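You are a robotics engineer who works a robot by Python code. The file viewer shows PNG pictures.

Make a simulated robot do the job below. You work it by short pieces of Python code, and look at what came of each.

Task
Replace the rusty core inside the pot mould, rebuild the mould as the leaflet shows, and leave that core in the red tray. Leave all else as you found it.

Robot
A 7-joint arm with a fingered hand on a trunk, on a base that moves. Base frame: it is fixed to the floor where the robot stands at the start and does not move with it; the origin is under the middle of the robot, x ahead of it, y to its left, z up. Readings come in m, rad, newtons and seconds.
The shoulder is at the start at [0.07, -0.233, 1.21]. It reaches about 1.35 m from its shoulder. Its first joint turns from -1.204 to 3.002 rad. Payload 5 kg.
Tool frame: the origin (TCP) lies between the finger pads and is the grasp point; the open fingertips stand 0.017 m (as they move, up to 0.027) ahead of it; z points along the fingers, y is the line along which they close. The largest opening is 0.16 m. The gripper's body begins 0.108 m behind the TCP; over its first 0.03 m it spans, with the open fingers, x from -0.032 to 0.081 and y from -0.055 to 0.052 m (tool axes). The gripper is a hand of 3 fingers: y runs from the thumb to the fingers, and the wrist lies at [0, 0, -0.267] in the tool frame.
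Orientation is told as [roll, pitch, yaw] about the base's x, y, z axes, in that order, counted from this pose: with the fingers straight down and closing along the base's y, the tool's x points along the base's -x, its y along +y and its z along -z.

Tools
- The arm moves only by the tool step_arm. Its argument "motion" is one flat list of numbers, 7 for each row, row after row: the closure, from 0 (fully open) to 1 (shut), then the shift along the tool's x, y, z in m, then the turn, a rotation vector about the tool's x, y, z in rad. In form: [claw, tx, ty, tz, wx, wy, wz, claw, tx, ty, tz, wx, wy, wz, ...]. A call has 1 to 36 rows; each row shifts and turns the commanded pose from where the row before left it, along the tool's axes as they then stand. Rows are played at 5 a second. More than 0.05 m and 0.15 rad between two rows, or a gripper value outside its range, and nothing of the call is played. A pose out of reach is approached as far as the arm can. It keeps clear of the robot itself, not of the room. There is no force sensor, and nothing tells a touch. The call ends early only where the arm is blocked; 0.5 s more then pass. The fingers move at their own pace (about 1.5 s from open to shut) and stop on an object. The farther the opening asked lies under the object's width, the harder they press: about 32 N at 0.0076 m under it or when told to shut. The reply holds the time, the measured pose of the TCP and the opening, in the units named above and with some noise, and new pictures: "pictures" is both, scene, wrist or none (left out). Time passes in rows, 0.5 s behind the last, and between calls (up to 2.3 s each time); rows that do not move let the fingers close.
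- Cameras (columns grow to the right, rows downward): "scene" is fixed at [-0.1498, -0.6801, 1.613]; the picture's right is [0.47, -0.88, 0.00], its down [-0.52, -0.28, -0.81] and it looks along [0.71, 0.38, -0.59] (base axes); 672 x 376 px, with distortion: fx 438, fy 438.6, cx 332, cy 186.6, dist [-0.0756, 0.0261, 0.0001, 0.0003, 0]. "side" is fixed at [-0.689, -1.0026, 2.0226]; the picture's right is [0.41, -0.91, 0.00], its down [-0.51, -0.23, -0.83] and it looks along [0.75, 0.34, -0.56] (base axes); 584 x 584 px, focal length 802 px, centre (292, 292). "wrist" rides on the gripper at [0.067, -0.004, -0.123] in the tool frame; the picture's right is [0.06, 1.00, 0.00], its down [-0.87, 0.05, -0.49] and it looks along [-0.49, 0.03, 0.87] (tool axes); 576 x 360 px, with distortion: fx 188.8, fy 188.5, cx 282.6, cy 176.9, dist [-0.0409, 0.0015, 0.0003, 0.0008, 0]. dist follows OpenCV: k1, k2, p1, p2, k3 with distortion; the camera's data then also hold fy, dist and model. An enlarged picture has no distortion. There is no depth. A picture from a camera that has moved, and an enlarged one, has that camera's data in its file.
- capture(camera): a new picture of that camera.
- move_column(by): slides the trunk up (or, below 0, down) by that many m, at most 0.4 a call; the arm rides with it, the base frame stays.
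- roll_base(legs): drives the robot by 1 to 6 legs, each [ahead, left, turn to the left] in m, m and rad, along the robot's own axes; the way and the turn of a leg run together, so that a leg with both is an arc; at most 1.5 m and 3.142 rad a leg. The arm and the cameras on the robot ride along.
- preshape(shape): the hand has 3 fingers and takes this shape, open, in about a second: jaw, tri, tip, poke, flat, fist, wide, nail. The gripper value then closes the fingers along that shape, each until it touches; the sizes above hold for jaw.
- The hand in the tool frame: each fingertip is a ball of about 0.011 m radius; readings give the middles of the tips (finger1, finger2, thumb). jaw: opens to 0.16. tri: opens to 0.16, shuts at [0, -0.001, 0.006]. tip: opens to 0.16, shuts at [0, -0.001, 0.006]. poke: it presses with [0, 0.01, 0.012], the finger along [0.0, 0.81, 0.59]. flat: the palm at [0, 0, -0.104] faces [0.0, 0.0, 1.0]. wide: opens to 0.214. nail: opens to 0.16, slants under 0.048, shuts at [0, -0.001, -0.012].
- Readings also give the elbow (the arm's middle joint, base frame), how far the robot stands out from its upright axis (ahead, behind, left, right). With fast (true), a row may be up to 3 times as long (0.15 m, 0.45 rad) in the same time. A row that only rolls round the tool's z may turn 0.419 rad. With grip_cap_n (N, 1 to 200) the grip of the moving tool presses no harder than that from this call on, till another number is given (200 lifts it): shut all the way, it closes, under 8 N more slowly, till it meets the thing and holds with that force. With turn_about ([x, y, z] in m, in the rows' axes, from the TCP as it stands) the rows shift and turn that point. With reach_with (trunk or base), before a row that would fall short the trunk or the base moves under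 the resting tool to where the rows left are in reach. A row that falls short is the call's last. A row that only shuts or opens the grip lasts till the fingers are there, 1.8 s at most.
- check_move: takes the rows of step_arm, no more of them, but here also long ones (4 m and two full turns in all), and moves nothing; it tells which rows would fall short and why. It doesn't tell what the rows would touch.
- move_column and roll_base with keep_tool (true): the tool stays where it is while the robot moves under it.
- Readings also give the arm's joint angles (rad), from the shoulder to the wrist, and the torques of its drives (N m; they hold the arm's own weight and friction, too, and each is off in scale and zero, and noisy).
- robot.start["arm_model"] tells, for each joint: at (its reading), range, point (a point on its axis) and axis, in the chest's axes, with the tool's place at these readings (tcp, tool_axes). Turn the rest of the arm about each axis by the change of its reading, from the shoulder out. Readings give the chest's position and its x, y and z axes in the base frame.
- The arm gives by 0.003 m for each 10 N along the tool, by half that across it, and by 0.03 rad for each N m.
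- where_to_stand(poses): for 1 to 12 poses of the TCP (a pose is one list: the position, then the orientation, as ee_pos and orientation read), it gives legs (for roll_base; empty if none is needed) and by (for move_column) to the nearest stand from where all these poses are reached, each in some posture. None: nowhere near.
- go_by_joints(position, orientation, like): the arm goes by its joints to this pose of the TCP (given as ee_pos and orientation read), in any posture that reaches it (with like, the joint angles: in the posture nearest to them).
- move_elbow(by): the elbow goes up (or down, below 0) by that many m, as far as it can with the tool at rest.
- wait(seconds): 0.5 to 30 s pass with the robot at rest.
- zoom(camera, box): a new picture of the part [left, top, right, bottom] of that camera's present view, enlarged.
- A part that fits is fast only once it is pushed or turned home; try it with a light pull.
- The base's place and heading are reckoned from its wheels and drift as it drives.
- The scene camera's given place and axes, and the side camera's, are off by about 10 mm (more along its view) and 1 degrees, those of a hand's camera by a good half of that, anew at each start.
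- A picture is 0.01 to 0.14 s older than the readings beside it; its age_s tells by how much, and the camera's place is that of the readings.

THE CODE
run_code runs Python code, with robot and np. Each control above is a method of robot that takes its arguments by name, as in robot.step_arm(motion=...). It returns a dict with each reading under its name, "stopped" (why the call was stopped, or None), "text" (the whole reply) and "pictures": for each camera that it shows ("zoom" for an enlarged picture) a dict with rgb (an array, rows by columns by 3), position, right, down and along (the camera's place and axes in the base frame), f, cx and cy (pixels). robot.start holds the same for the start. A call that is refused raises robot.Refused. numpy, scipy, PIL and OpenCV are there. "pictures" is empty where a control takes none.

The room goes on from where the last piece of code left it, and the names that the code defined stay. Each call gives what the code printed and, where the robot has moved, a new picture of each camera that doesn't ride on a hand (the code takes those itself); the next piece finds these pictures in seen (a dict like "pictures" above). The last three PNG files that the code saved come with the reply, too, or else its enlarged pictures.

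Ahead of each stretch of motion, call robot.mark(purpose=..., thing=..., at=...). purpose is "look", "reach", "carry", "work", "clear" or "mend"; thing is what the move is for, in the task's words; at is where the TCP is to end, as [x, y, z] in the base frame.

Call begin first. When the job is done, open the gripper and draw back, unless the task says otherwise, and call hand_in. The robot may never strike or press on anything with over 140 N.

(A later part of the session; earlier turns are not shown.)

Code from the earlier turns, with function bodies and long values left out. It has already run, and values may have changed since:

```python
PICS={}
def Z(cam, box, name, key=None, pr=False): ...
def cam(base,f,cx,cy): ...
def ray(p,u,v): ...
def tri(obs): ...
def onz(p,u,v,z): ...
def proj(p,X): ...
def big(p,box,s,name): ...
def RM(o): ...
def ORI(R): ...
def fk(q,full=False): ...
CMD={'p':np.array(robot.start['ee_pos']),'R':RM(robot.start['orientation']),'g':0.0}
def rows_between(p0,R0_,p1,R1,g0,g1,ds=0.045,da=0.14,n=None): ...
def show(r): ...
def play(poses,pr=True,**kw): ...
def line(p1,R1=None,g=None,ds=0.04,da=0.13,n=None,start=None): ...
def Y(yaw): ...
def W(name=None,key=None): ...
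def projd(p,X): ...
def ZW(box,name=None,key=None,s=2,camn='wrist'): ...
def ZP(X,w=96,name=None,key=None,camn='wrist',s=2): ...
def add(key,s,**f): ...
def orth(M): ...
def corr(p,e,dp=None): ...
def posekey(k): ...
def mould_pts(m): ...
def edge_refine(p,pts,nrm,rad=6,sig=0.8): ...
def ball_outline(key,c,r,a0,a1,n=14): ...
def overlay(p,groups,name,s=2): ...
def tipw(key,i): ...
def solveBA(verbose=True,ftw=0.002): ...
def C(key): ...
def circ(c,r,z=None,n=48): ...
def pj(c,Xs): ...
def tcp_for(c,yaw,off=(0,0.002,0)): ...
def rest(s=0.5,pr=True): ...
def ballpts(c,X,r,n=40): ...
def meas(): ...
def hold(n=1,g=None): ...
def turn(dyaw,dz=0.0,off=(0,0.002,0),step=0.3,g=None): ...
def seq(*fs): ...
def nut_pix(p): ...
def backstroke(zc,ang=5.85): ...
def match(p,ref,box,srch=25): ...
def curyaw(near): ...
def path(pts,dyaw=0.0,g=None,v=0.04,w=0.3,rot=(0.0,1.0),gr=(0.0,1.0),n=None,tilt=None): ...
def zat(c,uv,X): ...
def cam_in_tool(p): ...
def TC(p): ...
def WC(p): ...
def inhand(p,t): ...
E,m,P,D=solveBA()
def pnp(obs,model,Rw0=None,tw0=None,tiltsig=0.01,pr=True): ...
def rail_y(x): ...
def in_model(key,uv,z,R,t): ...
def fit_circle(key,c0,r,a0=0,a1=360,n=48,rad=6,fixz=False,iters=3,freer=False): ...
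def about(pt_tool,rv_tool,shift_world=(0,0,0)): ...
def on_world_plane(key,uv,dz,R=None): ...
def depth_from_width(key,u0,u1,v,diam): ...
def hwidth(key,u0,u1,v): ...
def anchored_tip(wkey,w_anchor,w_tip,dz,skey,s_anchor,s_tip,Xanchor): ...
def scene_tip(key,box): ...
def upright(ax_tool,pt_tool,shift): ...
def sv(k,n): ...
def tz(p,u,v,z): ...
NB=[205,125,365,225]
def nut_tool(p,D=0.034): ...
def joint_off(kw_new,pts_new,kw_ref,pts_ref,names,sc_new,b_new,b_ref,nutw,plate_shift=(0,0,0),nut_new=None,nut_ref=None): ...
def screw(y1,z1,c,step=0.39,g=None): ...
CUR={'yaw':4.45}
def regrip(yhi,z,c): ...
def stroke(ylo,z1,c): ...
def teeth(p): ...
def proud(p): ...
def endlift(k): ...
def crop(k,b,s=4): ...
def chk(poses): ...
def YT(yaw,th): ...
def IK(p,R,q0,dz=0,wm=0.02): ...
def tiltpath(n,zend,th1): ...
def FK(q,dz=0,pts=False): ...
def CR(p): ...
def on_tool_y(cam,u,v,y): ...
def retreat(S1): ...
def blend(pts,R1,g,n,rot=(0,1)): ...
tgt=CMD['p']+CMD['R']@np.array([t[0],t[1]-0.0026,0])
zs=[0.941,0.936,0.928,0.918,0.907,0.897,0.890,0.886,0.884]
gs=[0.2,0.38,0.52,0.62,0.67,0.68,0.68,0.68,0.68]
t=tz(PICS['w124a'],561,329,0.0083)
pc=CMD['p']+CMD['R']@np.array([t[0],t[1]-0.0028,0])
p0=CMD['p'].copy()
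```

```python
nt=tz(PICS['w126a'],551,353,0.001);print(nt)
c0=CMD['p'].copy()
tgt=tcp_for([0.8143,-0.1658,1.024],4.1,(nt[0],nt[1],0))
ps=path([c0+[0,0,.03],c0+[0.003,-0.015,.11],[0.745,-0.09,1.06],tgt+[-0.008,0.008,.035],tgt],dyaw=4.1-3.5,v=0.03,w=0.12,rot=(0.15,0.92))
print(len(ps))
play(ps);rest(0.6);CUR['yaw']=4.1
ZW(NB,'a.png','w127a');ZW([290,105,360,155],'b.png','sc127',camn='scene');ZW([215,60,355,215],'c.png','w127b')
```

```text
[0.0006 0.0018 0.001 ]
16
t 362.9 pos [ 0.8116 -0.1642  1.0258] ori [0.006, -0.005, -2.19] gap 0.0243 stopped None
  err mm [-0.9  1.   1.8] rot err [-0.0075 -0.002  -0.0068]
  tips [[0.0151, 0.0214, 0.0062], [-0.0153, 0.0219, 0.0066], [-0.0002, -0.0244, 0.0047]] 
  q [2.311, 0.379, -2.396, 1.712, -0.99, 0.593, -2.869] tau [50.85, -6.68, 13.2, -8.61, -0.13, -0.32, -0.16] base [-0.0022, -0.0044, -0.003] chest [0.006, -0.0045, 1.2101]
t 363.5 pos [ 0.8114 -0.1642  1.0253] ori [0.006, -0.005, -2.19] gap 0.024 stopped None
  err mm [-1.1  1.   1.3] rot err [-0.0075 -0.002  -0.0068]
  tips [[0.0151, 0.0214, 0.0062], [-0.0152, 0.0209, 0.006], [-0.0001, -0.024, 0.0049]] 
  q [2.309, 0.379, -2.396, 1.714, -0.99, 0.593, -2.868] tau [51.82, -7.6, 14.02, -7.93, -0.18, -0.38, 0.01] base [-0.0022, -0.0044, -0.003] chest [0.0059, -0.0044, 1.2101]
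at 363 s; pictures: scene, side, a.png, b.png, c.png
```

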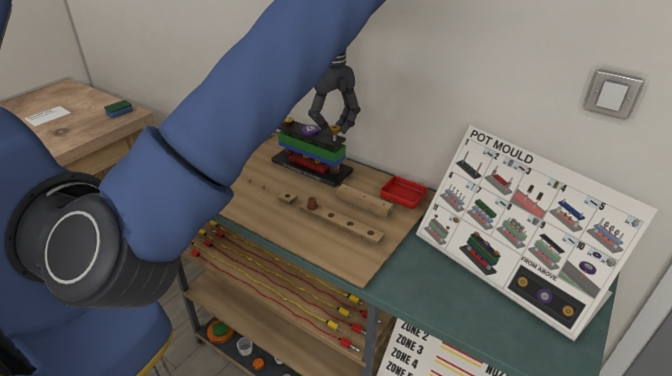

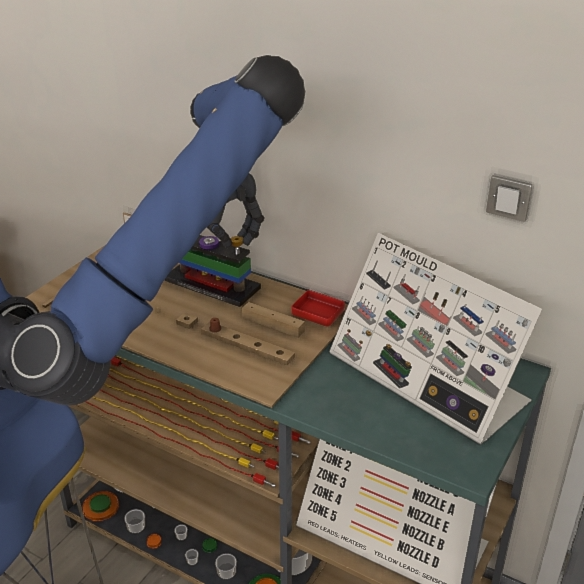

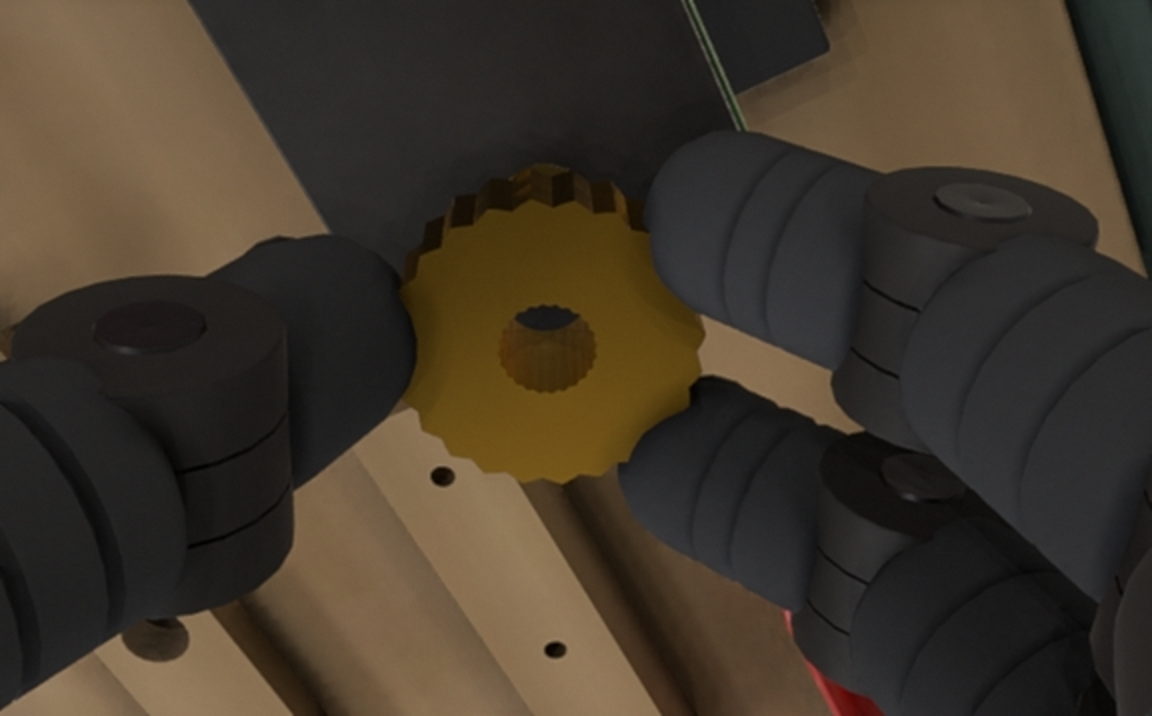

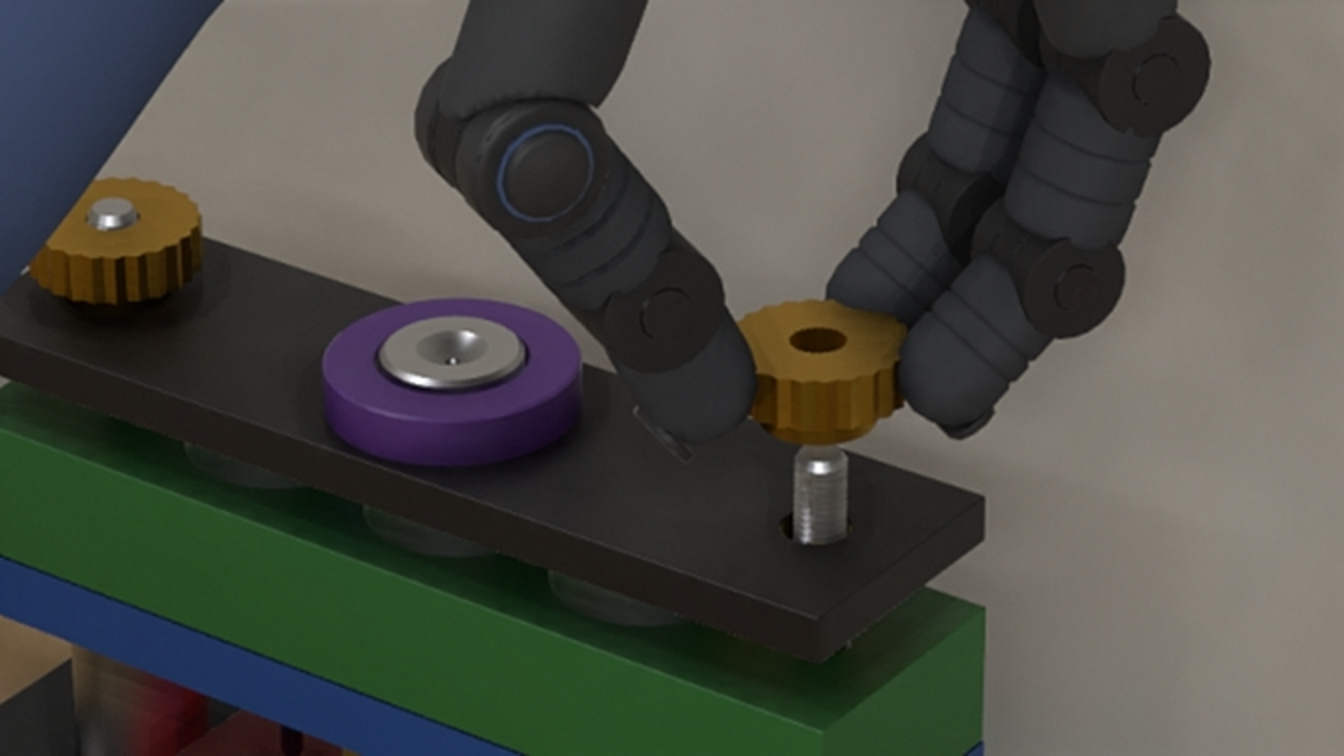

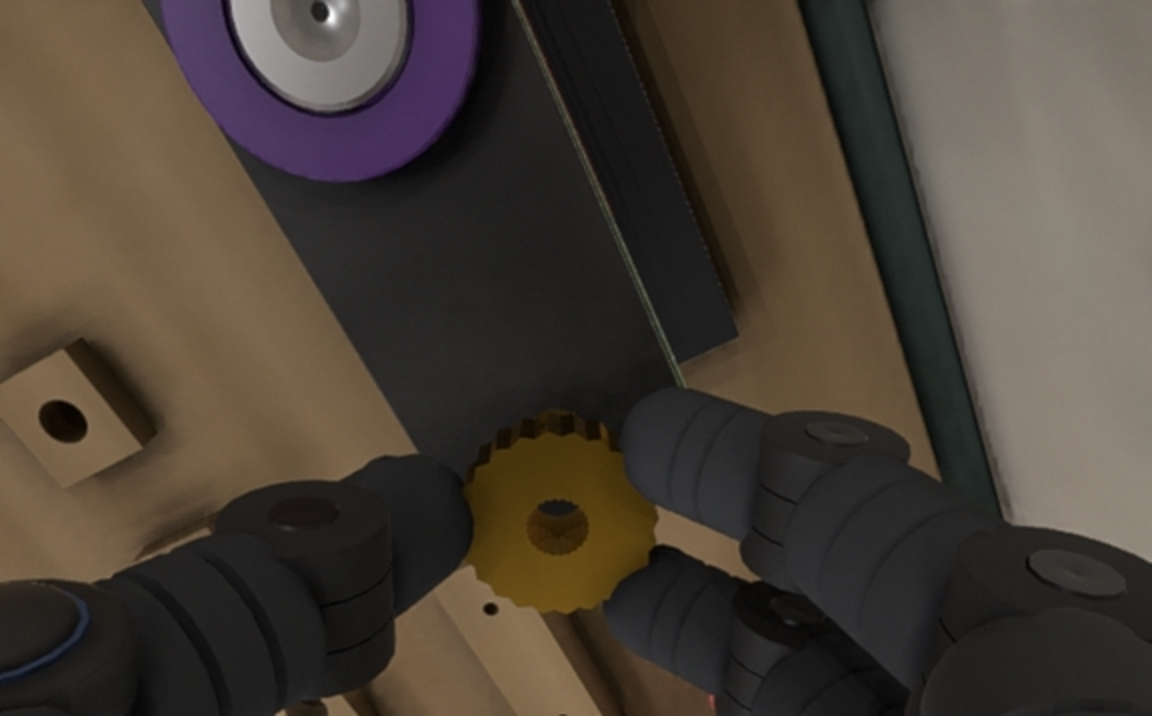

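```python
ZW([185,20,295,110],'a.png','w127c');ZW([325,115,347,142],'b.png','sc127z',camn='scene');ZW([180,0,400,140],'c.png','w127d')
```

```text
at 363 s; pictures: a.png, b.png, c.png
```

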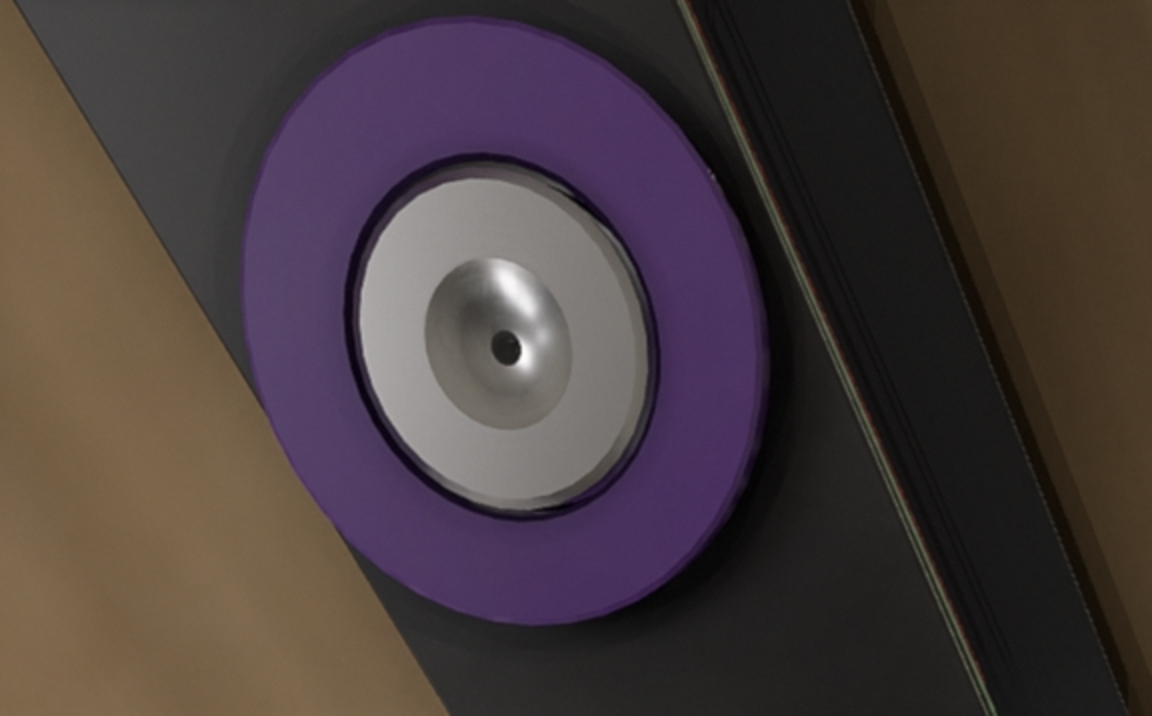

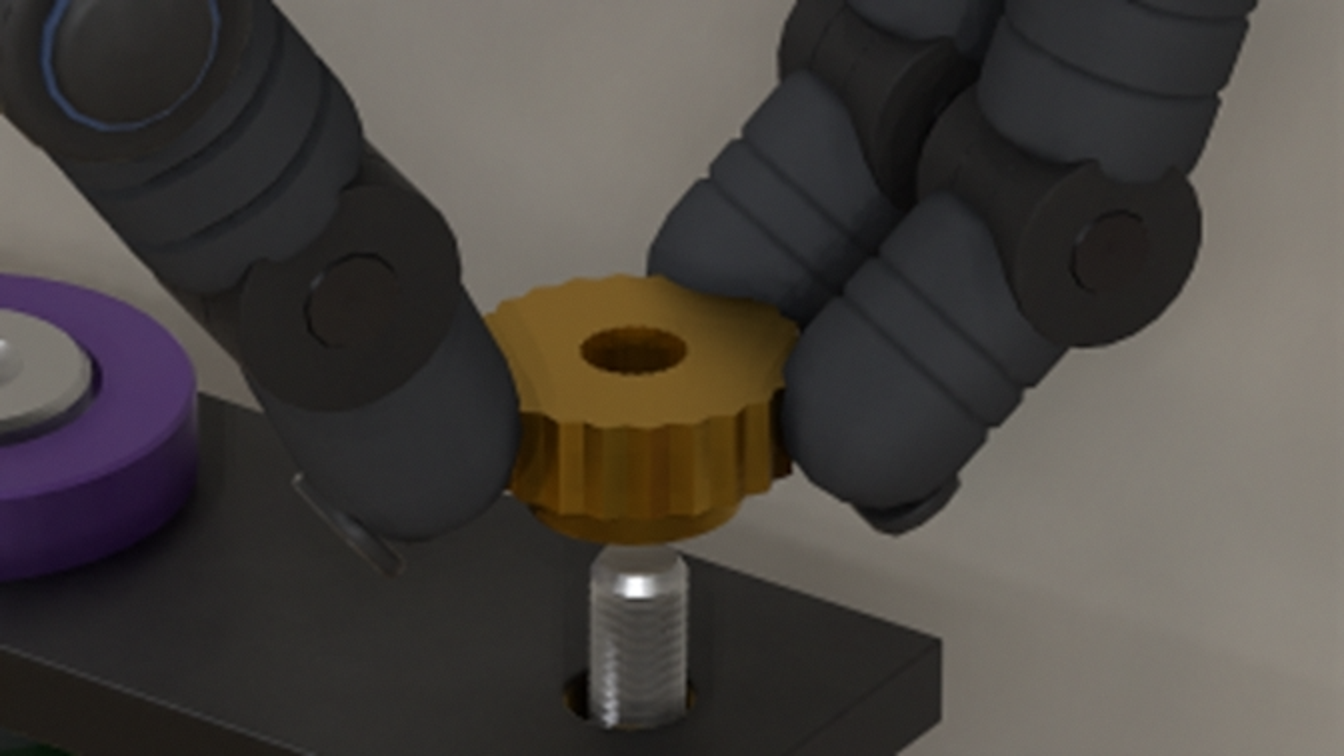

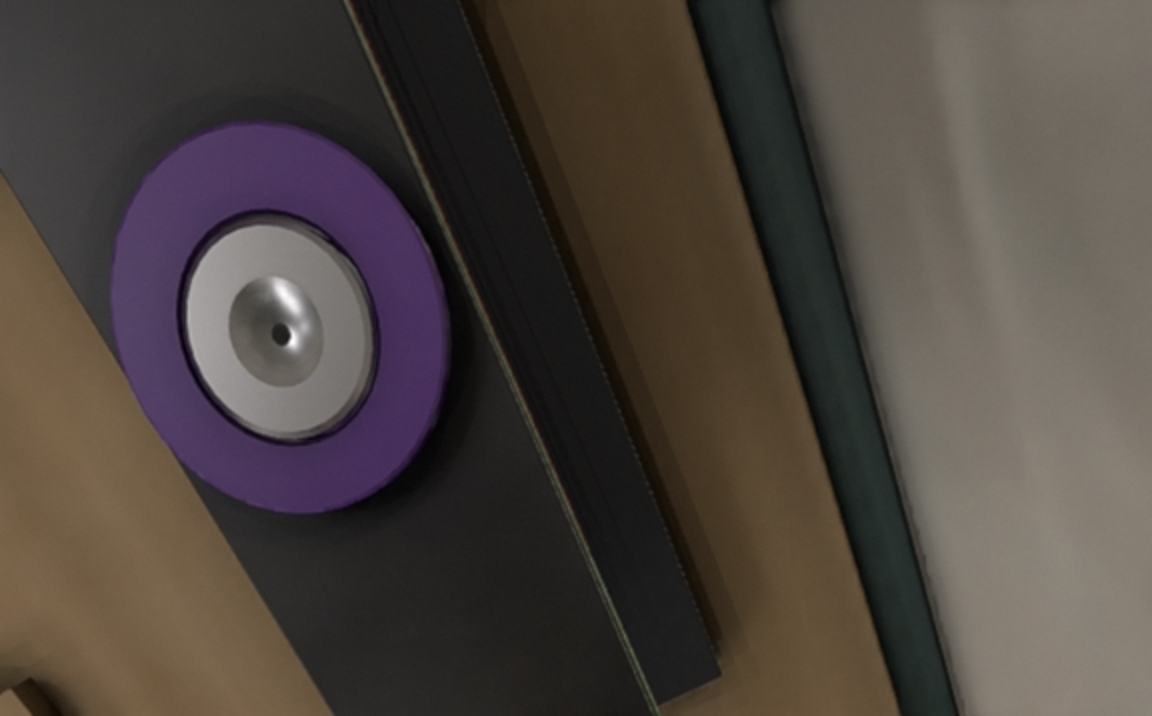

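```python
wc=WC(PICS['w127c']);bs=onz(wc,498/2,346/2,0.9955);print('bush',bs,'vs model',P['bush'])
wd=WC(PICS['w127d']);e1=onz(wd,0/2,172/2,0.983);e2=onz(wd,333/2,716/2,0.9838);d=(e1-e2)[:2];print('front edge dir',np.arctan2(d[1],d[0])-np.pi/2,'psi',m[2])
wa=WC(PICS['w127a']);print('base corner',onz(wa,829/2,50/2,0.876),P['b_br'],'pin1',onz(wa,442/2,476/2,0.8908),P['pin1'],'pin2',onz(wa,555/2,649/2,0.8908),P['pin2'])
ntop=tz(PICS['w127a'],548,349,0.0012);nw=inhand(PICS['w127a'],ntop);print('nut top',ntop,nw)
dirn=d/np.linalg.norm(d);stud=bs[:2]-0.0846*dirn;print('stud from bush',stud,'nut-stud mm',(nw[:2]-stud)*1000)
sc=corr(PICS['sc127z'],E['scene']);print('scene: nut top pred',proj(sc,nw)*2,'seen (634,350); stud top pred',proj(sc,np.r_[stud,1.0])*2,proj(sc,P['studR'])*2,'seen (638,560)')
```

```text
bush [ 0.8224 -0.0804  0.9955] vs model [ 0.8234 -0.0815  0.9941]
front edge dir -0.11912401940660677 psi -0.10645224356459813
base corner [ 0.8578 -0.2054  0.876 ] [ 0.8595 -0.2047  0.876 ] pin1 [ 0.7345 -0.2423  0.8908] [ 0.736  -0.2422  0.8908] pin2 [ 0.7282 -0.302   0.8908] [ 0.7291 -0.3018  0.8907]
nut top [0.001  0.0015 0.0012] [ 0.8132 -0.1643  1.0241]
stud from bush [ 0.8124 -0.1644] nut-stud mm [0.7978 0.0458]
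scene: nut top pred [627.8317 346.4281] seen (634,350); stud top pred [621.5622 562.9713] [641.8035 557.4   ] seen (638,560)
at 363 s; pictures: none, as the robot has not moved
```

```python
robot.mark(purpose='carry',thing='right brass nut',at=[0.8125,-0.1657,1.003])
R=CMD['R']
r=play([(np.array([0.8125,-0.1657,z]),R,1.0) for z in (1.0215,1.019,1.0165,1.0145,1.013)])
p=ZW(NB,'a.png','wR1')
p2=ZW([275,100,345,150],'b.png','scR1',camn='scene')
print(nut_pix(p))
```

```text
t 364.8 pos [ 0.8112 -0.1666  1.015 ] ori [0.006, -0.006, -2.193] gap 0.024 stopped None
  err mm [-1.3 -0.9  2. ] rot err [-0.0084 -0.0014 -0.0098]
  tips [[0.0151, 0.0214, 0.0062], [-0.0152, 0.0209, 0.006], [-0.0001, -0.024, 0.0049]] 
  q [2.302, 0.377, -2.407, 1.717, -0.974, 0.583, -2.861] tau [51.98, -6.16, 13.05, -8.72, -0.39, -0.33, -0.21] base [-0.0022, -0.0044, -0.003] chest [0.0061, -0.0043, 1.2086]
[546.0863 318.6403]
at 365 s; pictures: scene, side, a.png, b.png
```

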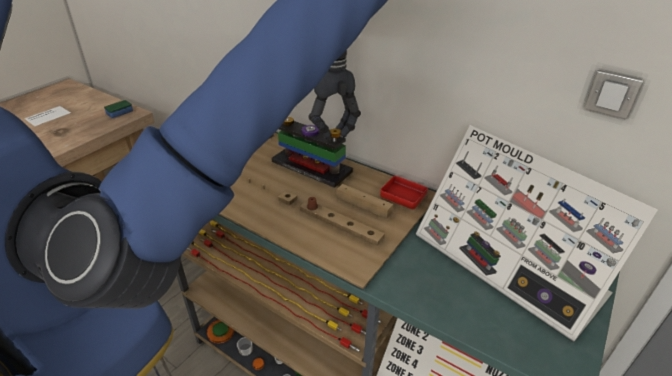

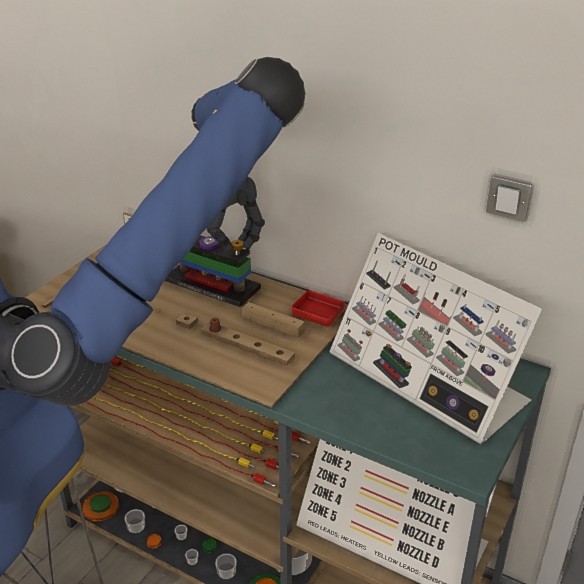

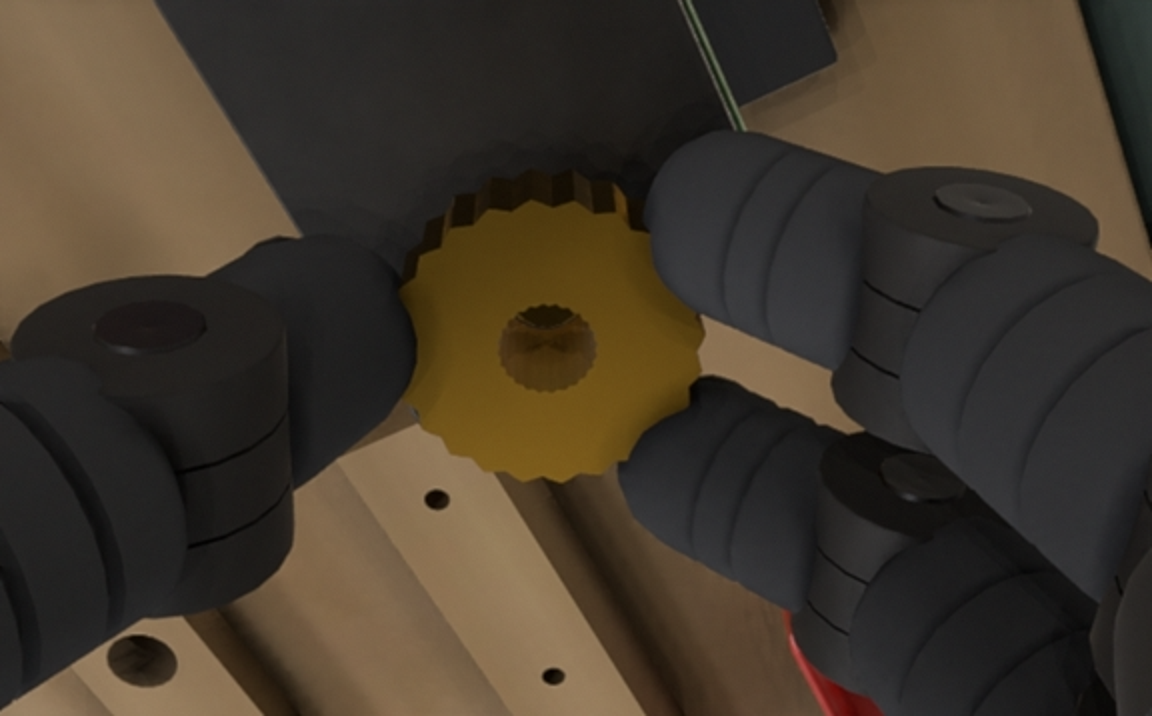

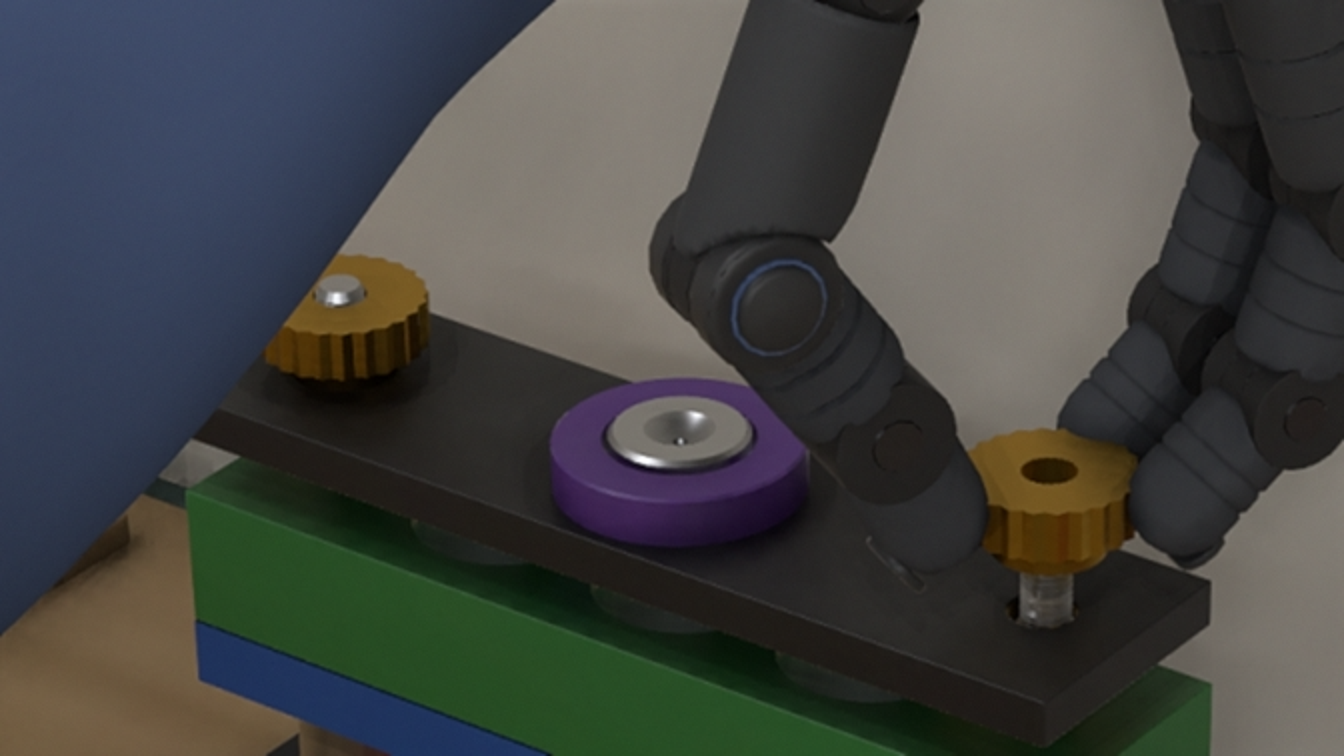

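```python
r=play([(np.array([0.8125,-0.1655,z]),R,1.0) for z in (1.011,1.009,1.007)])
p=ZW(NB,'a.png','wR2')
p2=ZW([275,100,345,150],'b.png','scR2',camn='scene')
print(nut_pix(p))
```

```text
t 365.9 pos [ 0.8113 -0.1654  1.0087] ori [0.007, -0.004, -2.191] gap 0.024 stopped None
  err mm [-1.2  0.1  1.7] rot err [-0.0073 -0.0034 -0.0078]
  tips [[0.0151, 0.0214, 0.0062], [-0.0152, 0.0209, 0.006], [-0.0001, -0.024, 0.0049]] 
  q [2.295, 0.377, -2.407, 1.719, -0.969, 0.574, -2.859] tau [51.88, -7.31, 13.73, -8.9, -0.29, -0.34, -0.1] base [-0.0022, -0.0044, -0.003] chest [0.0061, -0.0045, 1.2087]
[546.9816 342.8655]
at 366 s; pictures: scene, side, a.png, b.png
```

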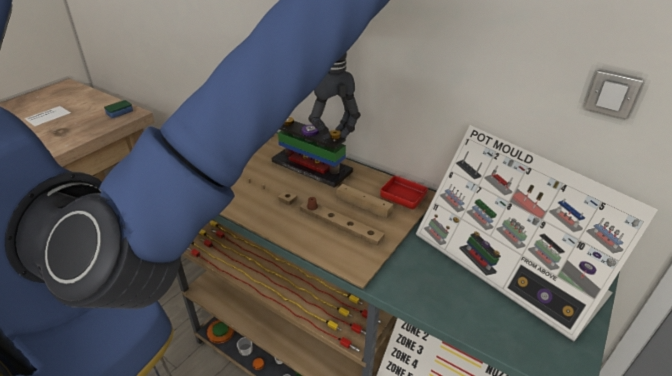

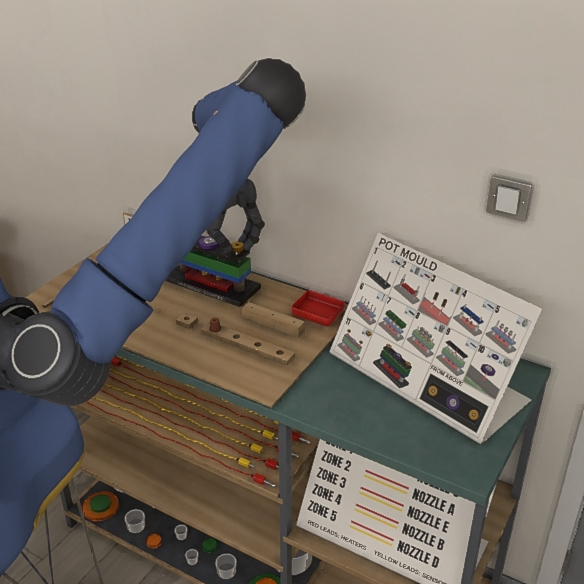

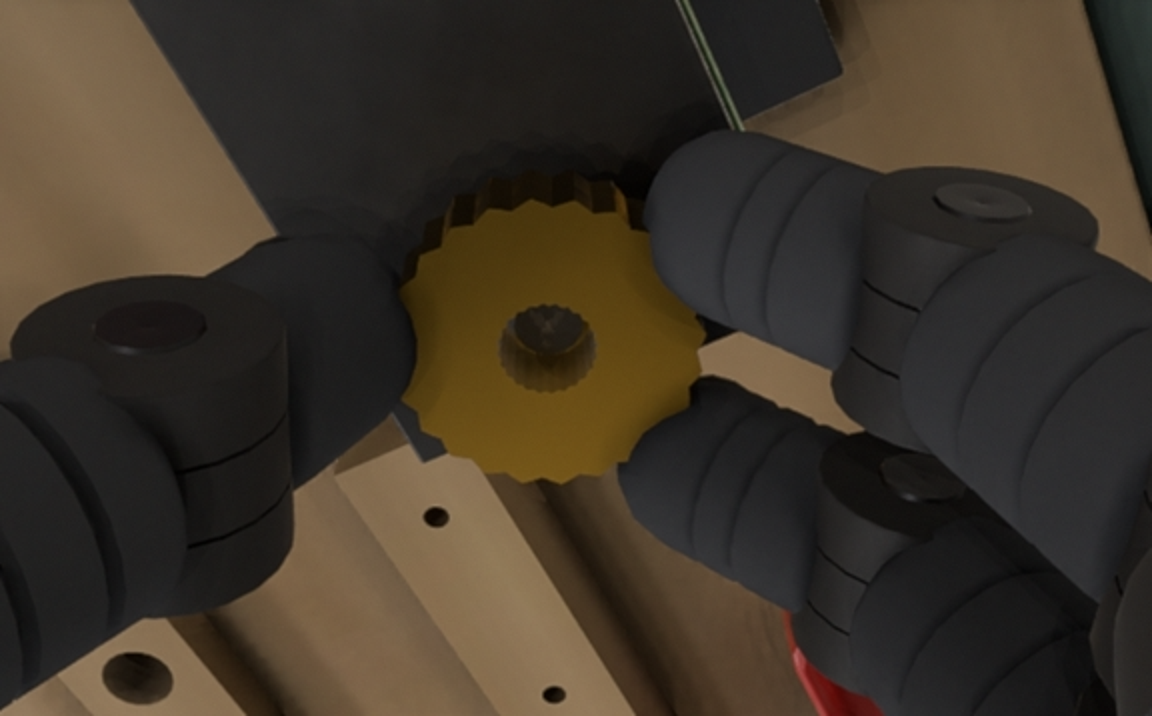

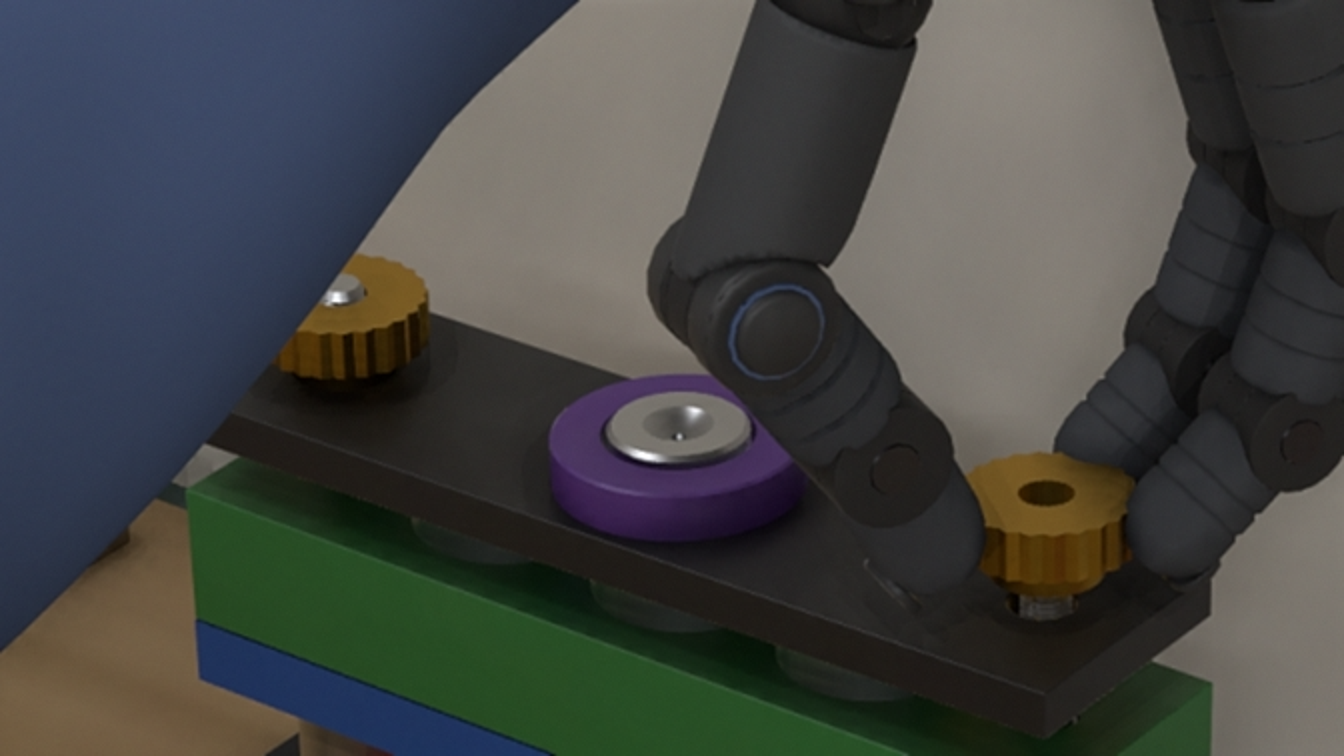

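```python
def corner(k):
    a,_=match(PICS[k],PICS['sc89'],(500,335,560,375),srch=18);b,_=match(PICS[k],PICS['sc89'],(275,190,380,272),srch=12)
    return (a*2).round(1),(b*2).round(1)
p2=ZW([275,100,345,150],'b.png','scR3',camn='scene')
for k in ['sc19','sc89','scR1','scR2','scR3']:print(k,corner(k))
sv('sc89','a.png');sv('sc19','c.png')
```

```text
sc19 (array([5.9, 2.3]), array([ 6.2, -0.3]))
sc89 (array([-0.,  0.]), array([0., 0.]))
scR1 (array([-0.6, -0. ]), array([ 1.5, -1.3]))
scR2 (array([-8. , -1.9]), array([ 0.8, -6.1]))
scR3 (array([-7.9, -1.8]), array([ 0.8, -6.1]))
at 366 s; pictures: b.png, a.png, c.png
```

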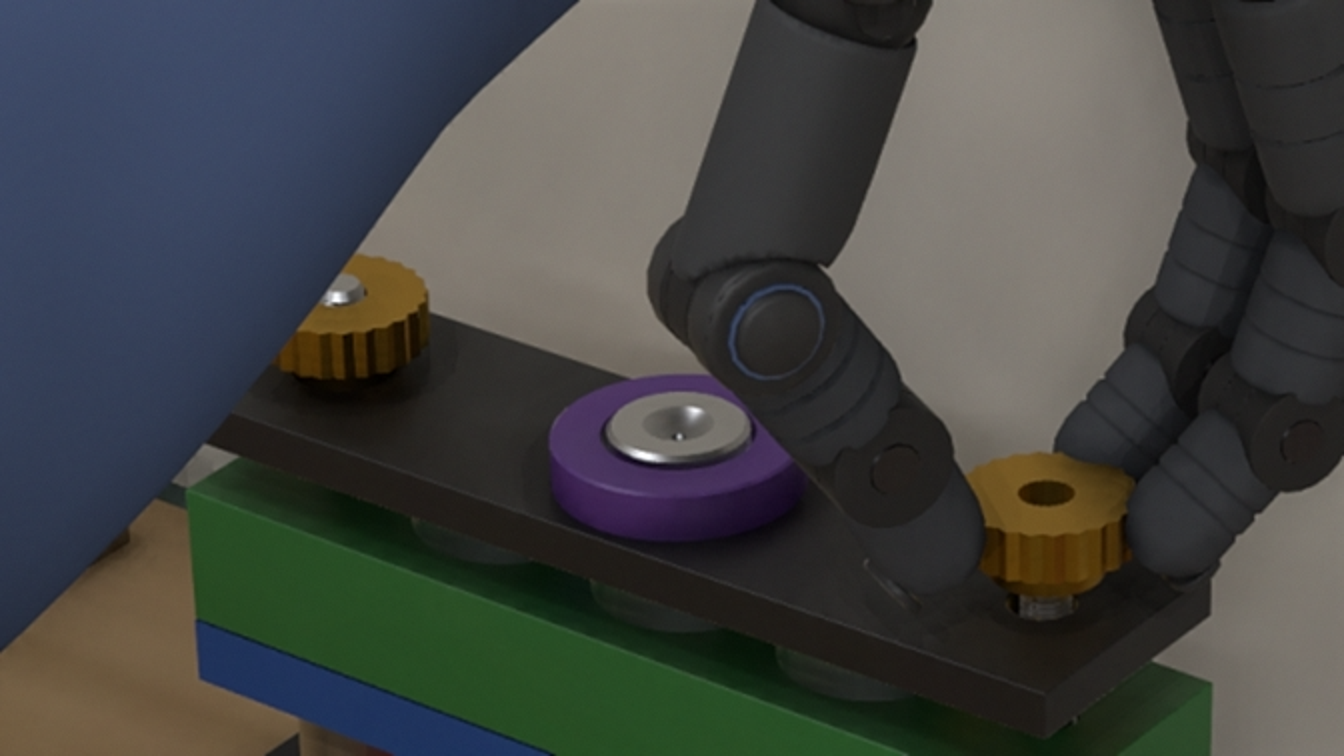

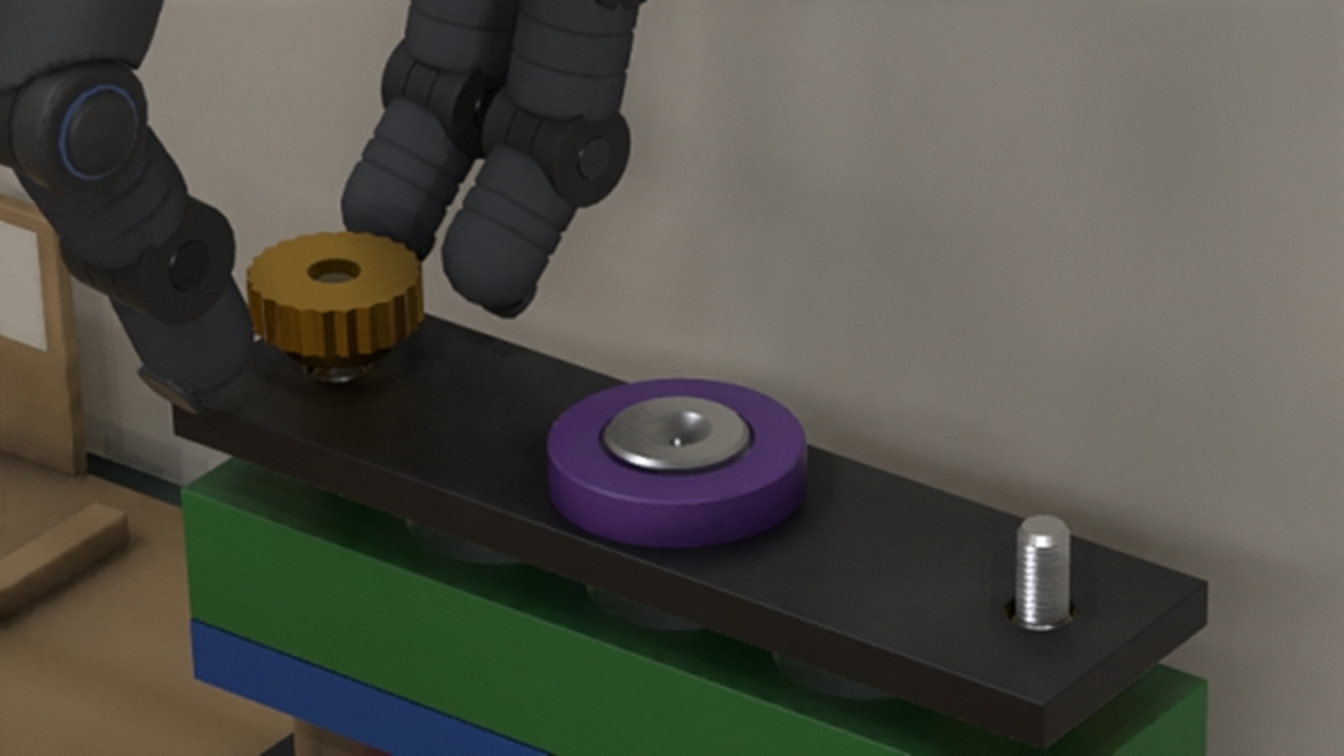

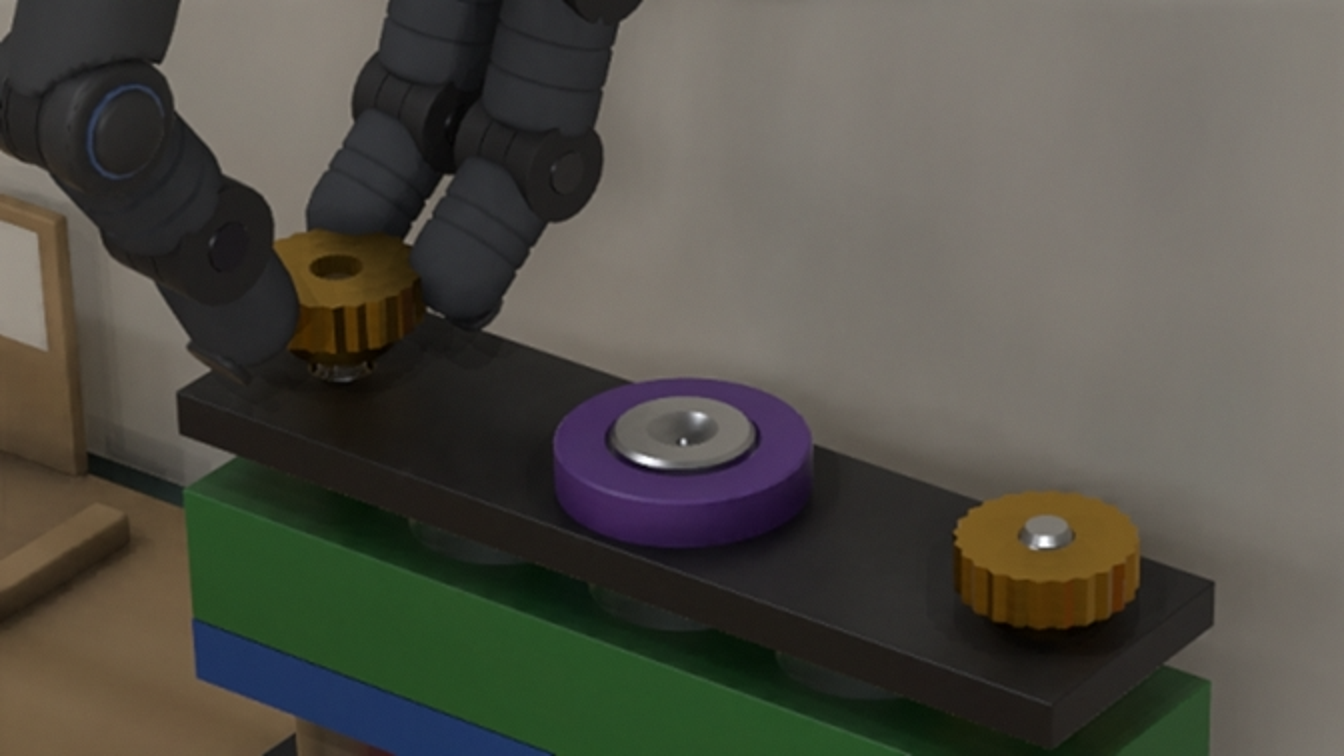

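```python
r=play([(np.array([0.8127,-0.1655,z]),R,1.0) for z in (1.005,1.0033,1.0018)])
p=ZW(NB,'a.png','wR4')
p2=ZW([275,100,345,150],'b.png','scR4',camn='scene')
print(nut_pix(p),corner('scR4'),teeth(p))
```

```text
t 366.7 pos [ 0.8121 -0.165   1.0047] ori [0.008, -0.004, -2.191] gap 0.0239 stopped None
  err mm [-0.6  0.5  2.9] rot err [-0.0079 -0.0042 -0.0078]
  tips [[0.0151, 0.0214, 0.0062], [-0.0152, 0.0209, 0.006], [-0.0001, -0.024, 0.0049]] 
  q [2.29, 0.377, -2.407, 1.719, -0.967, 0.567, -2.857] tau [47.71, -7.51, 12.95, -8.05, 0.52, -0.45, -0.03] base [-0.0022, -0.0044, -0.003] chest [0.0044, -0.0037, 1.21]
[544.8073 348.8656] (array([-18.9,   6. ]), array([ 0.1, -6. ])) 0.10302430588587393
at 367 s; pictures: scene, side, a.png, b.png
```

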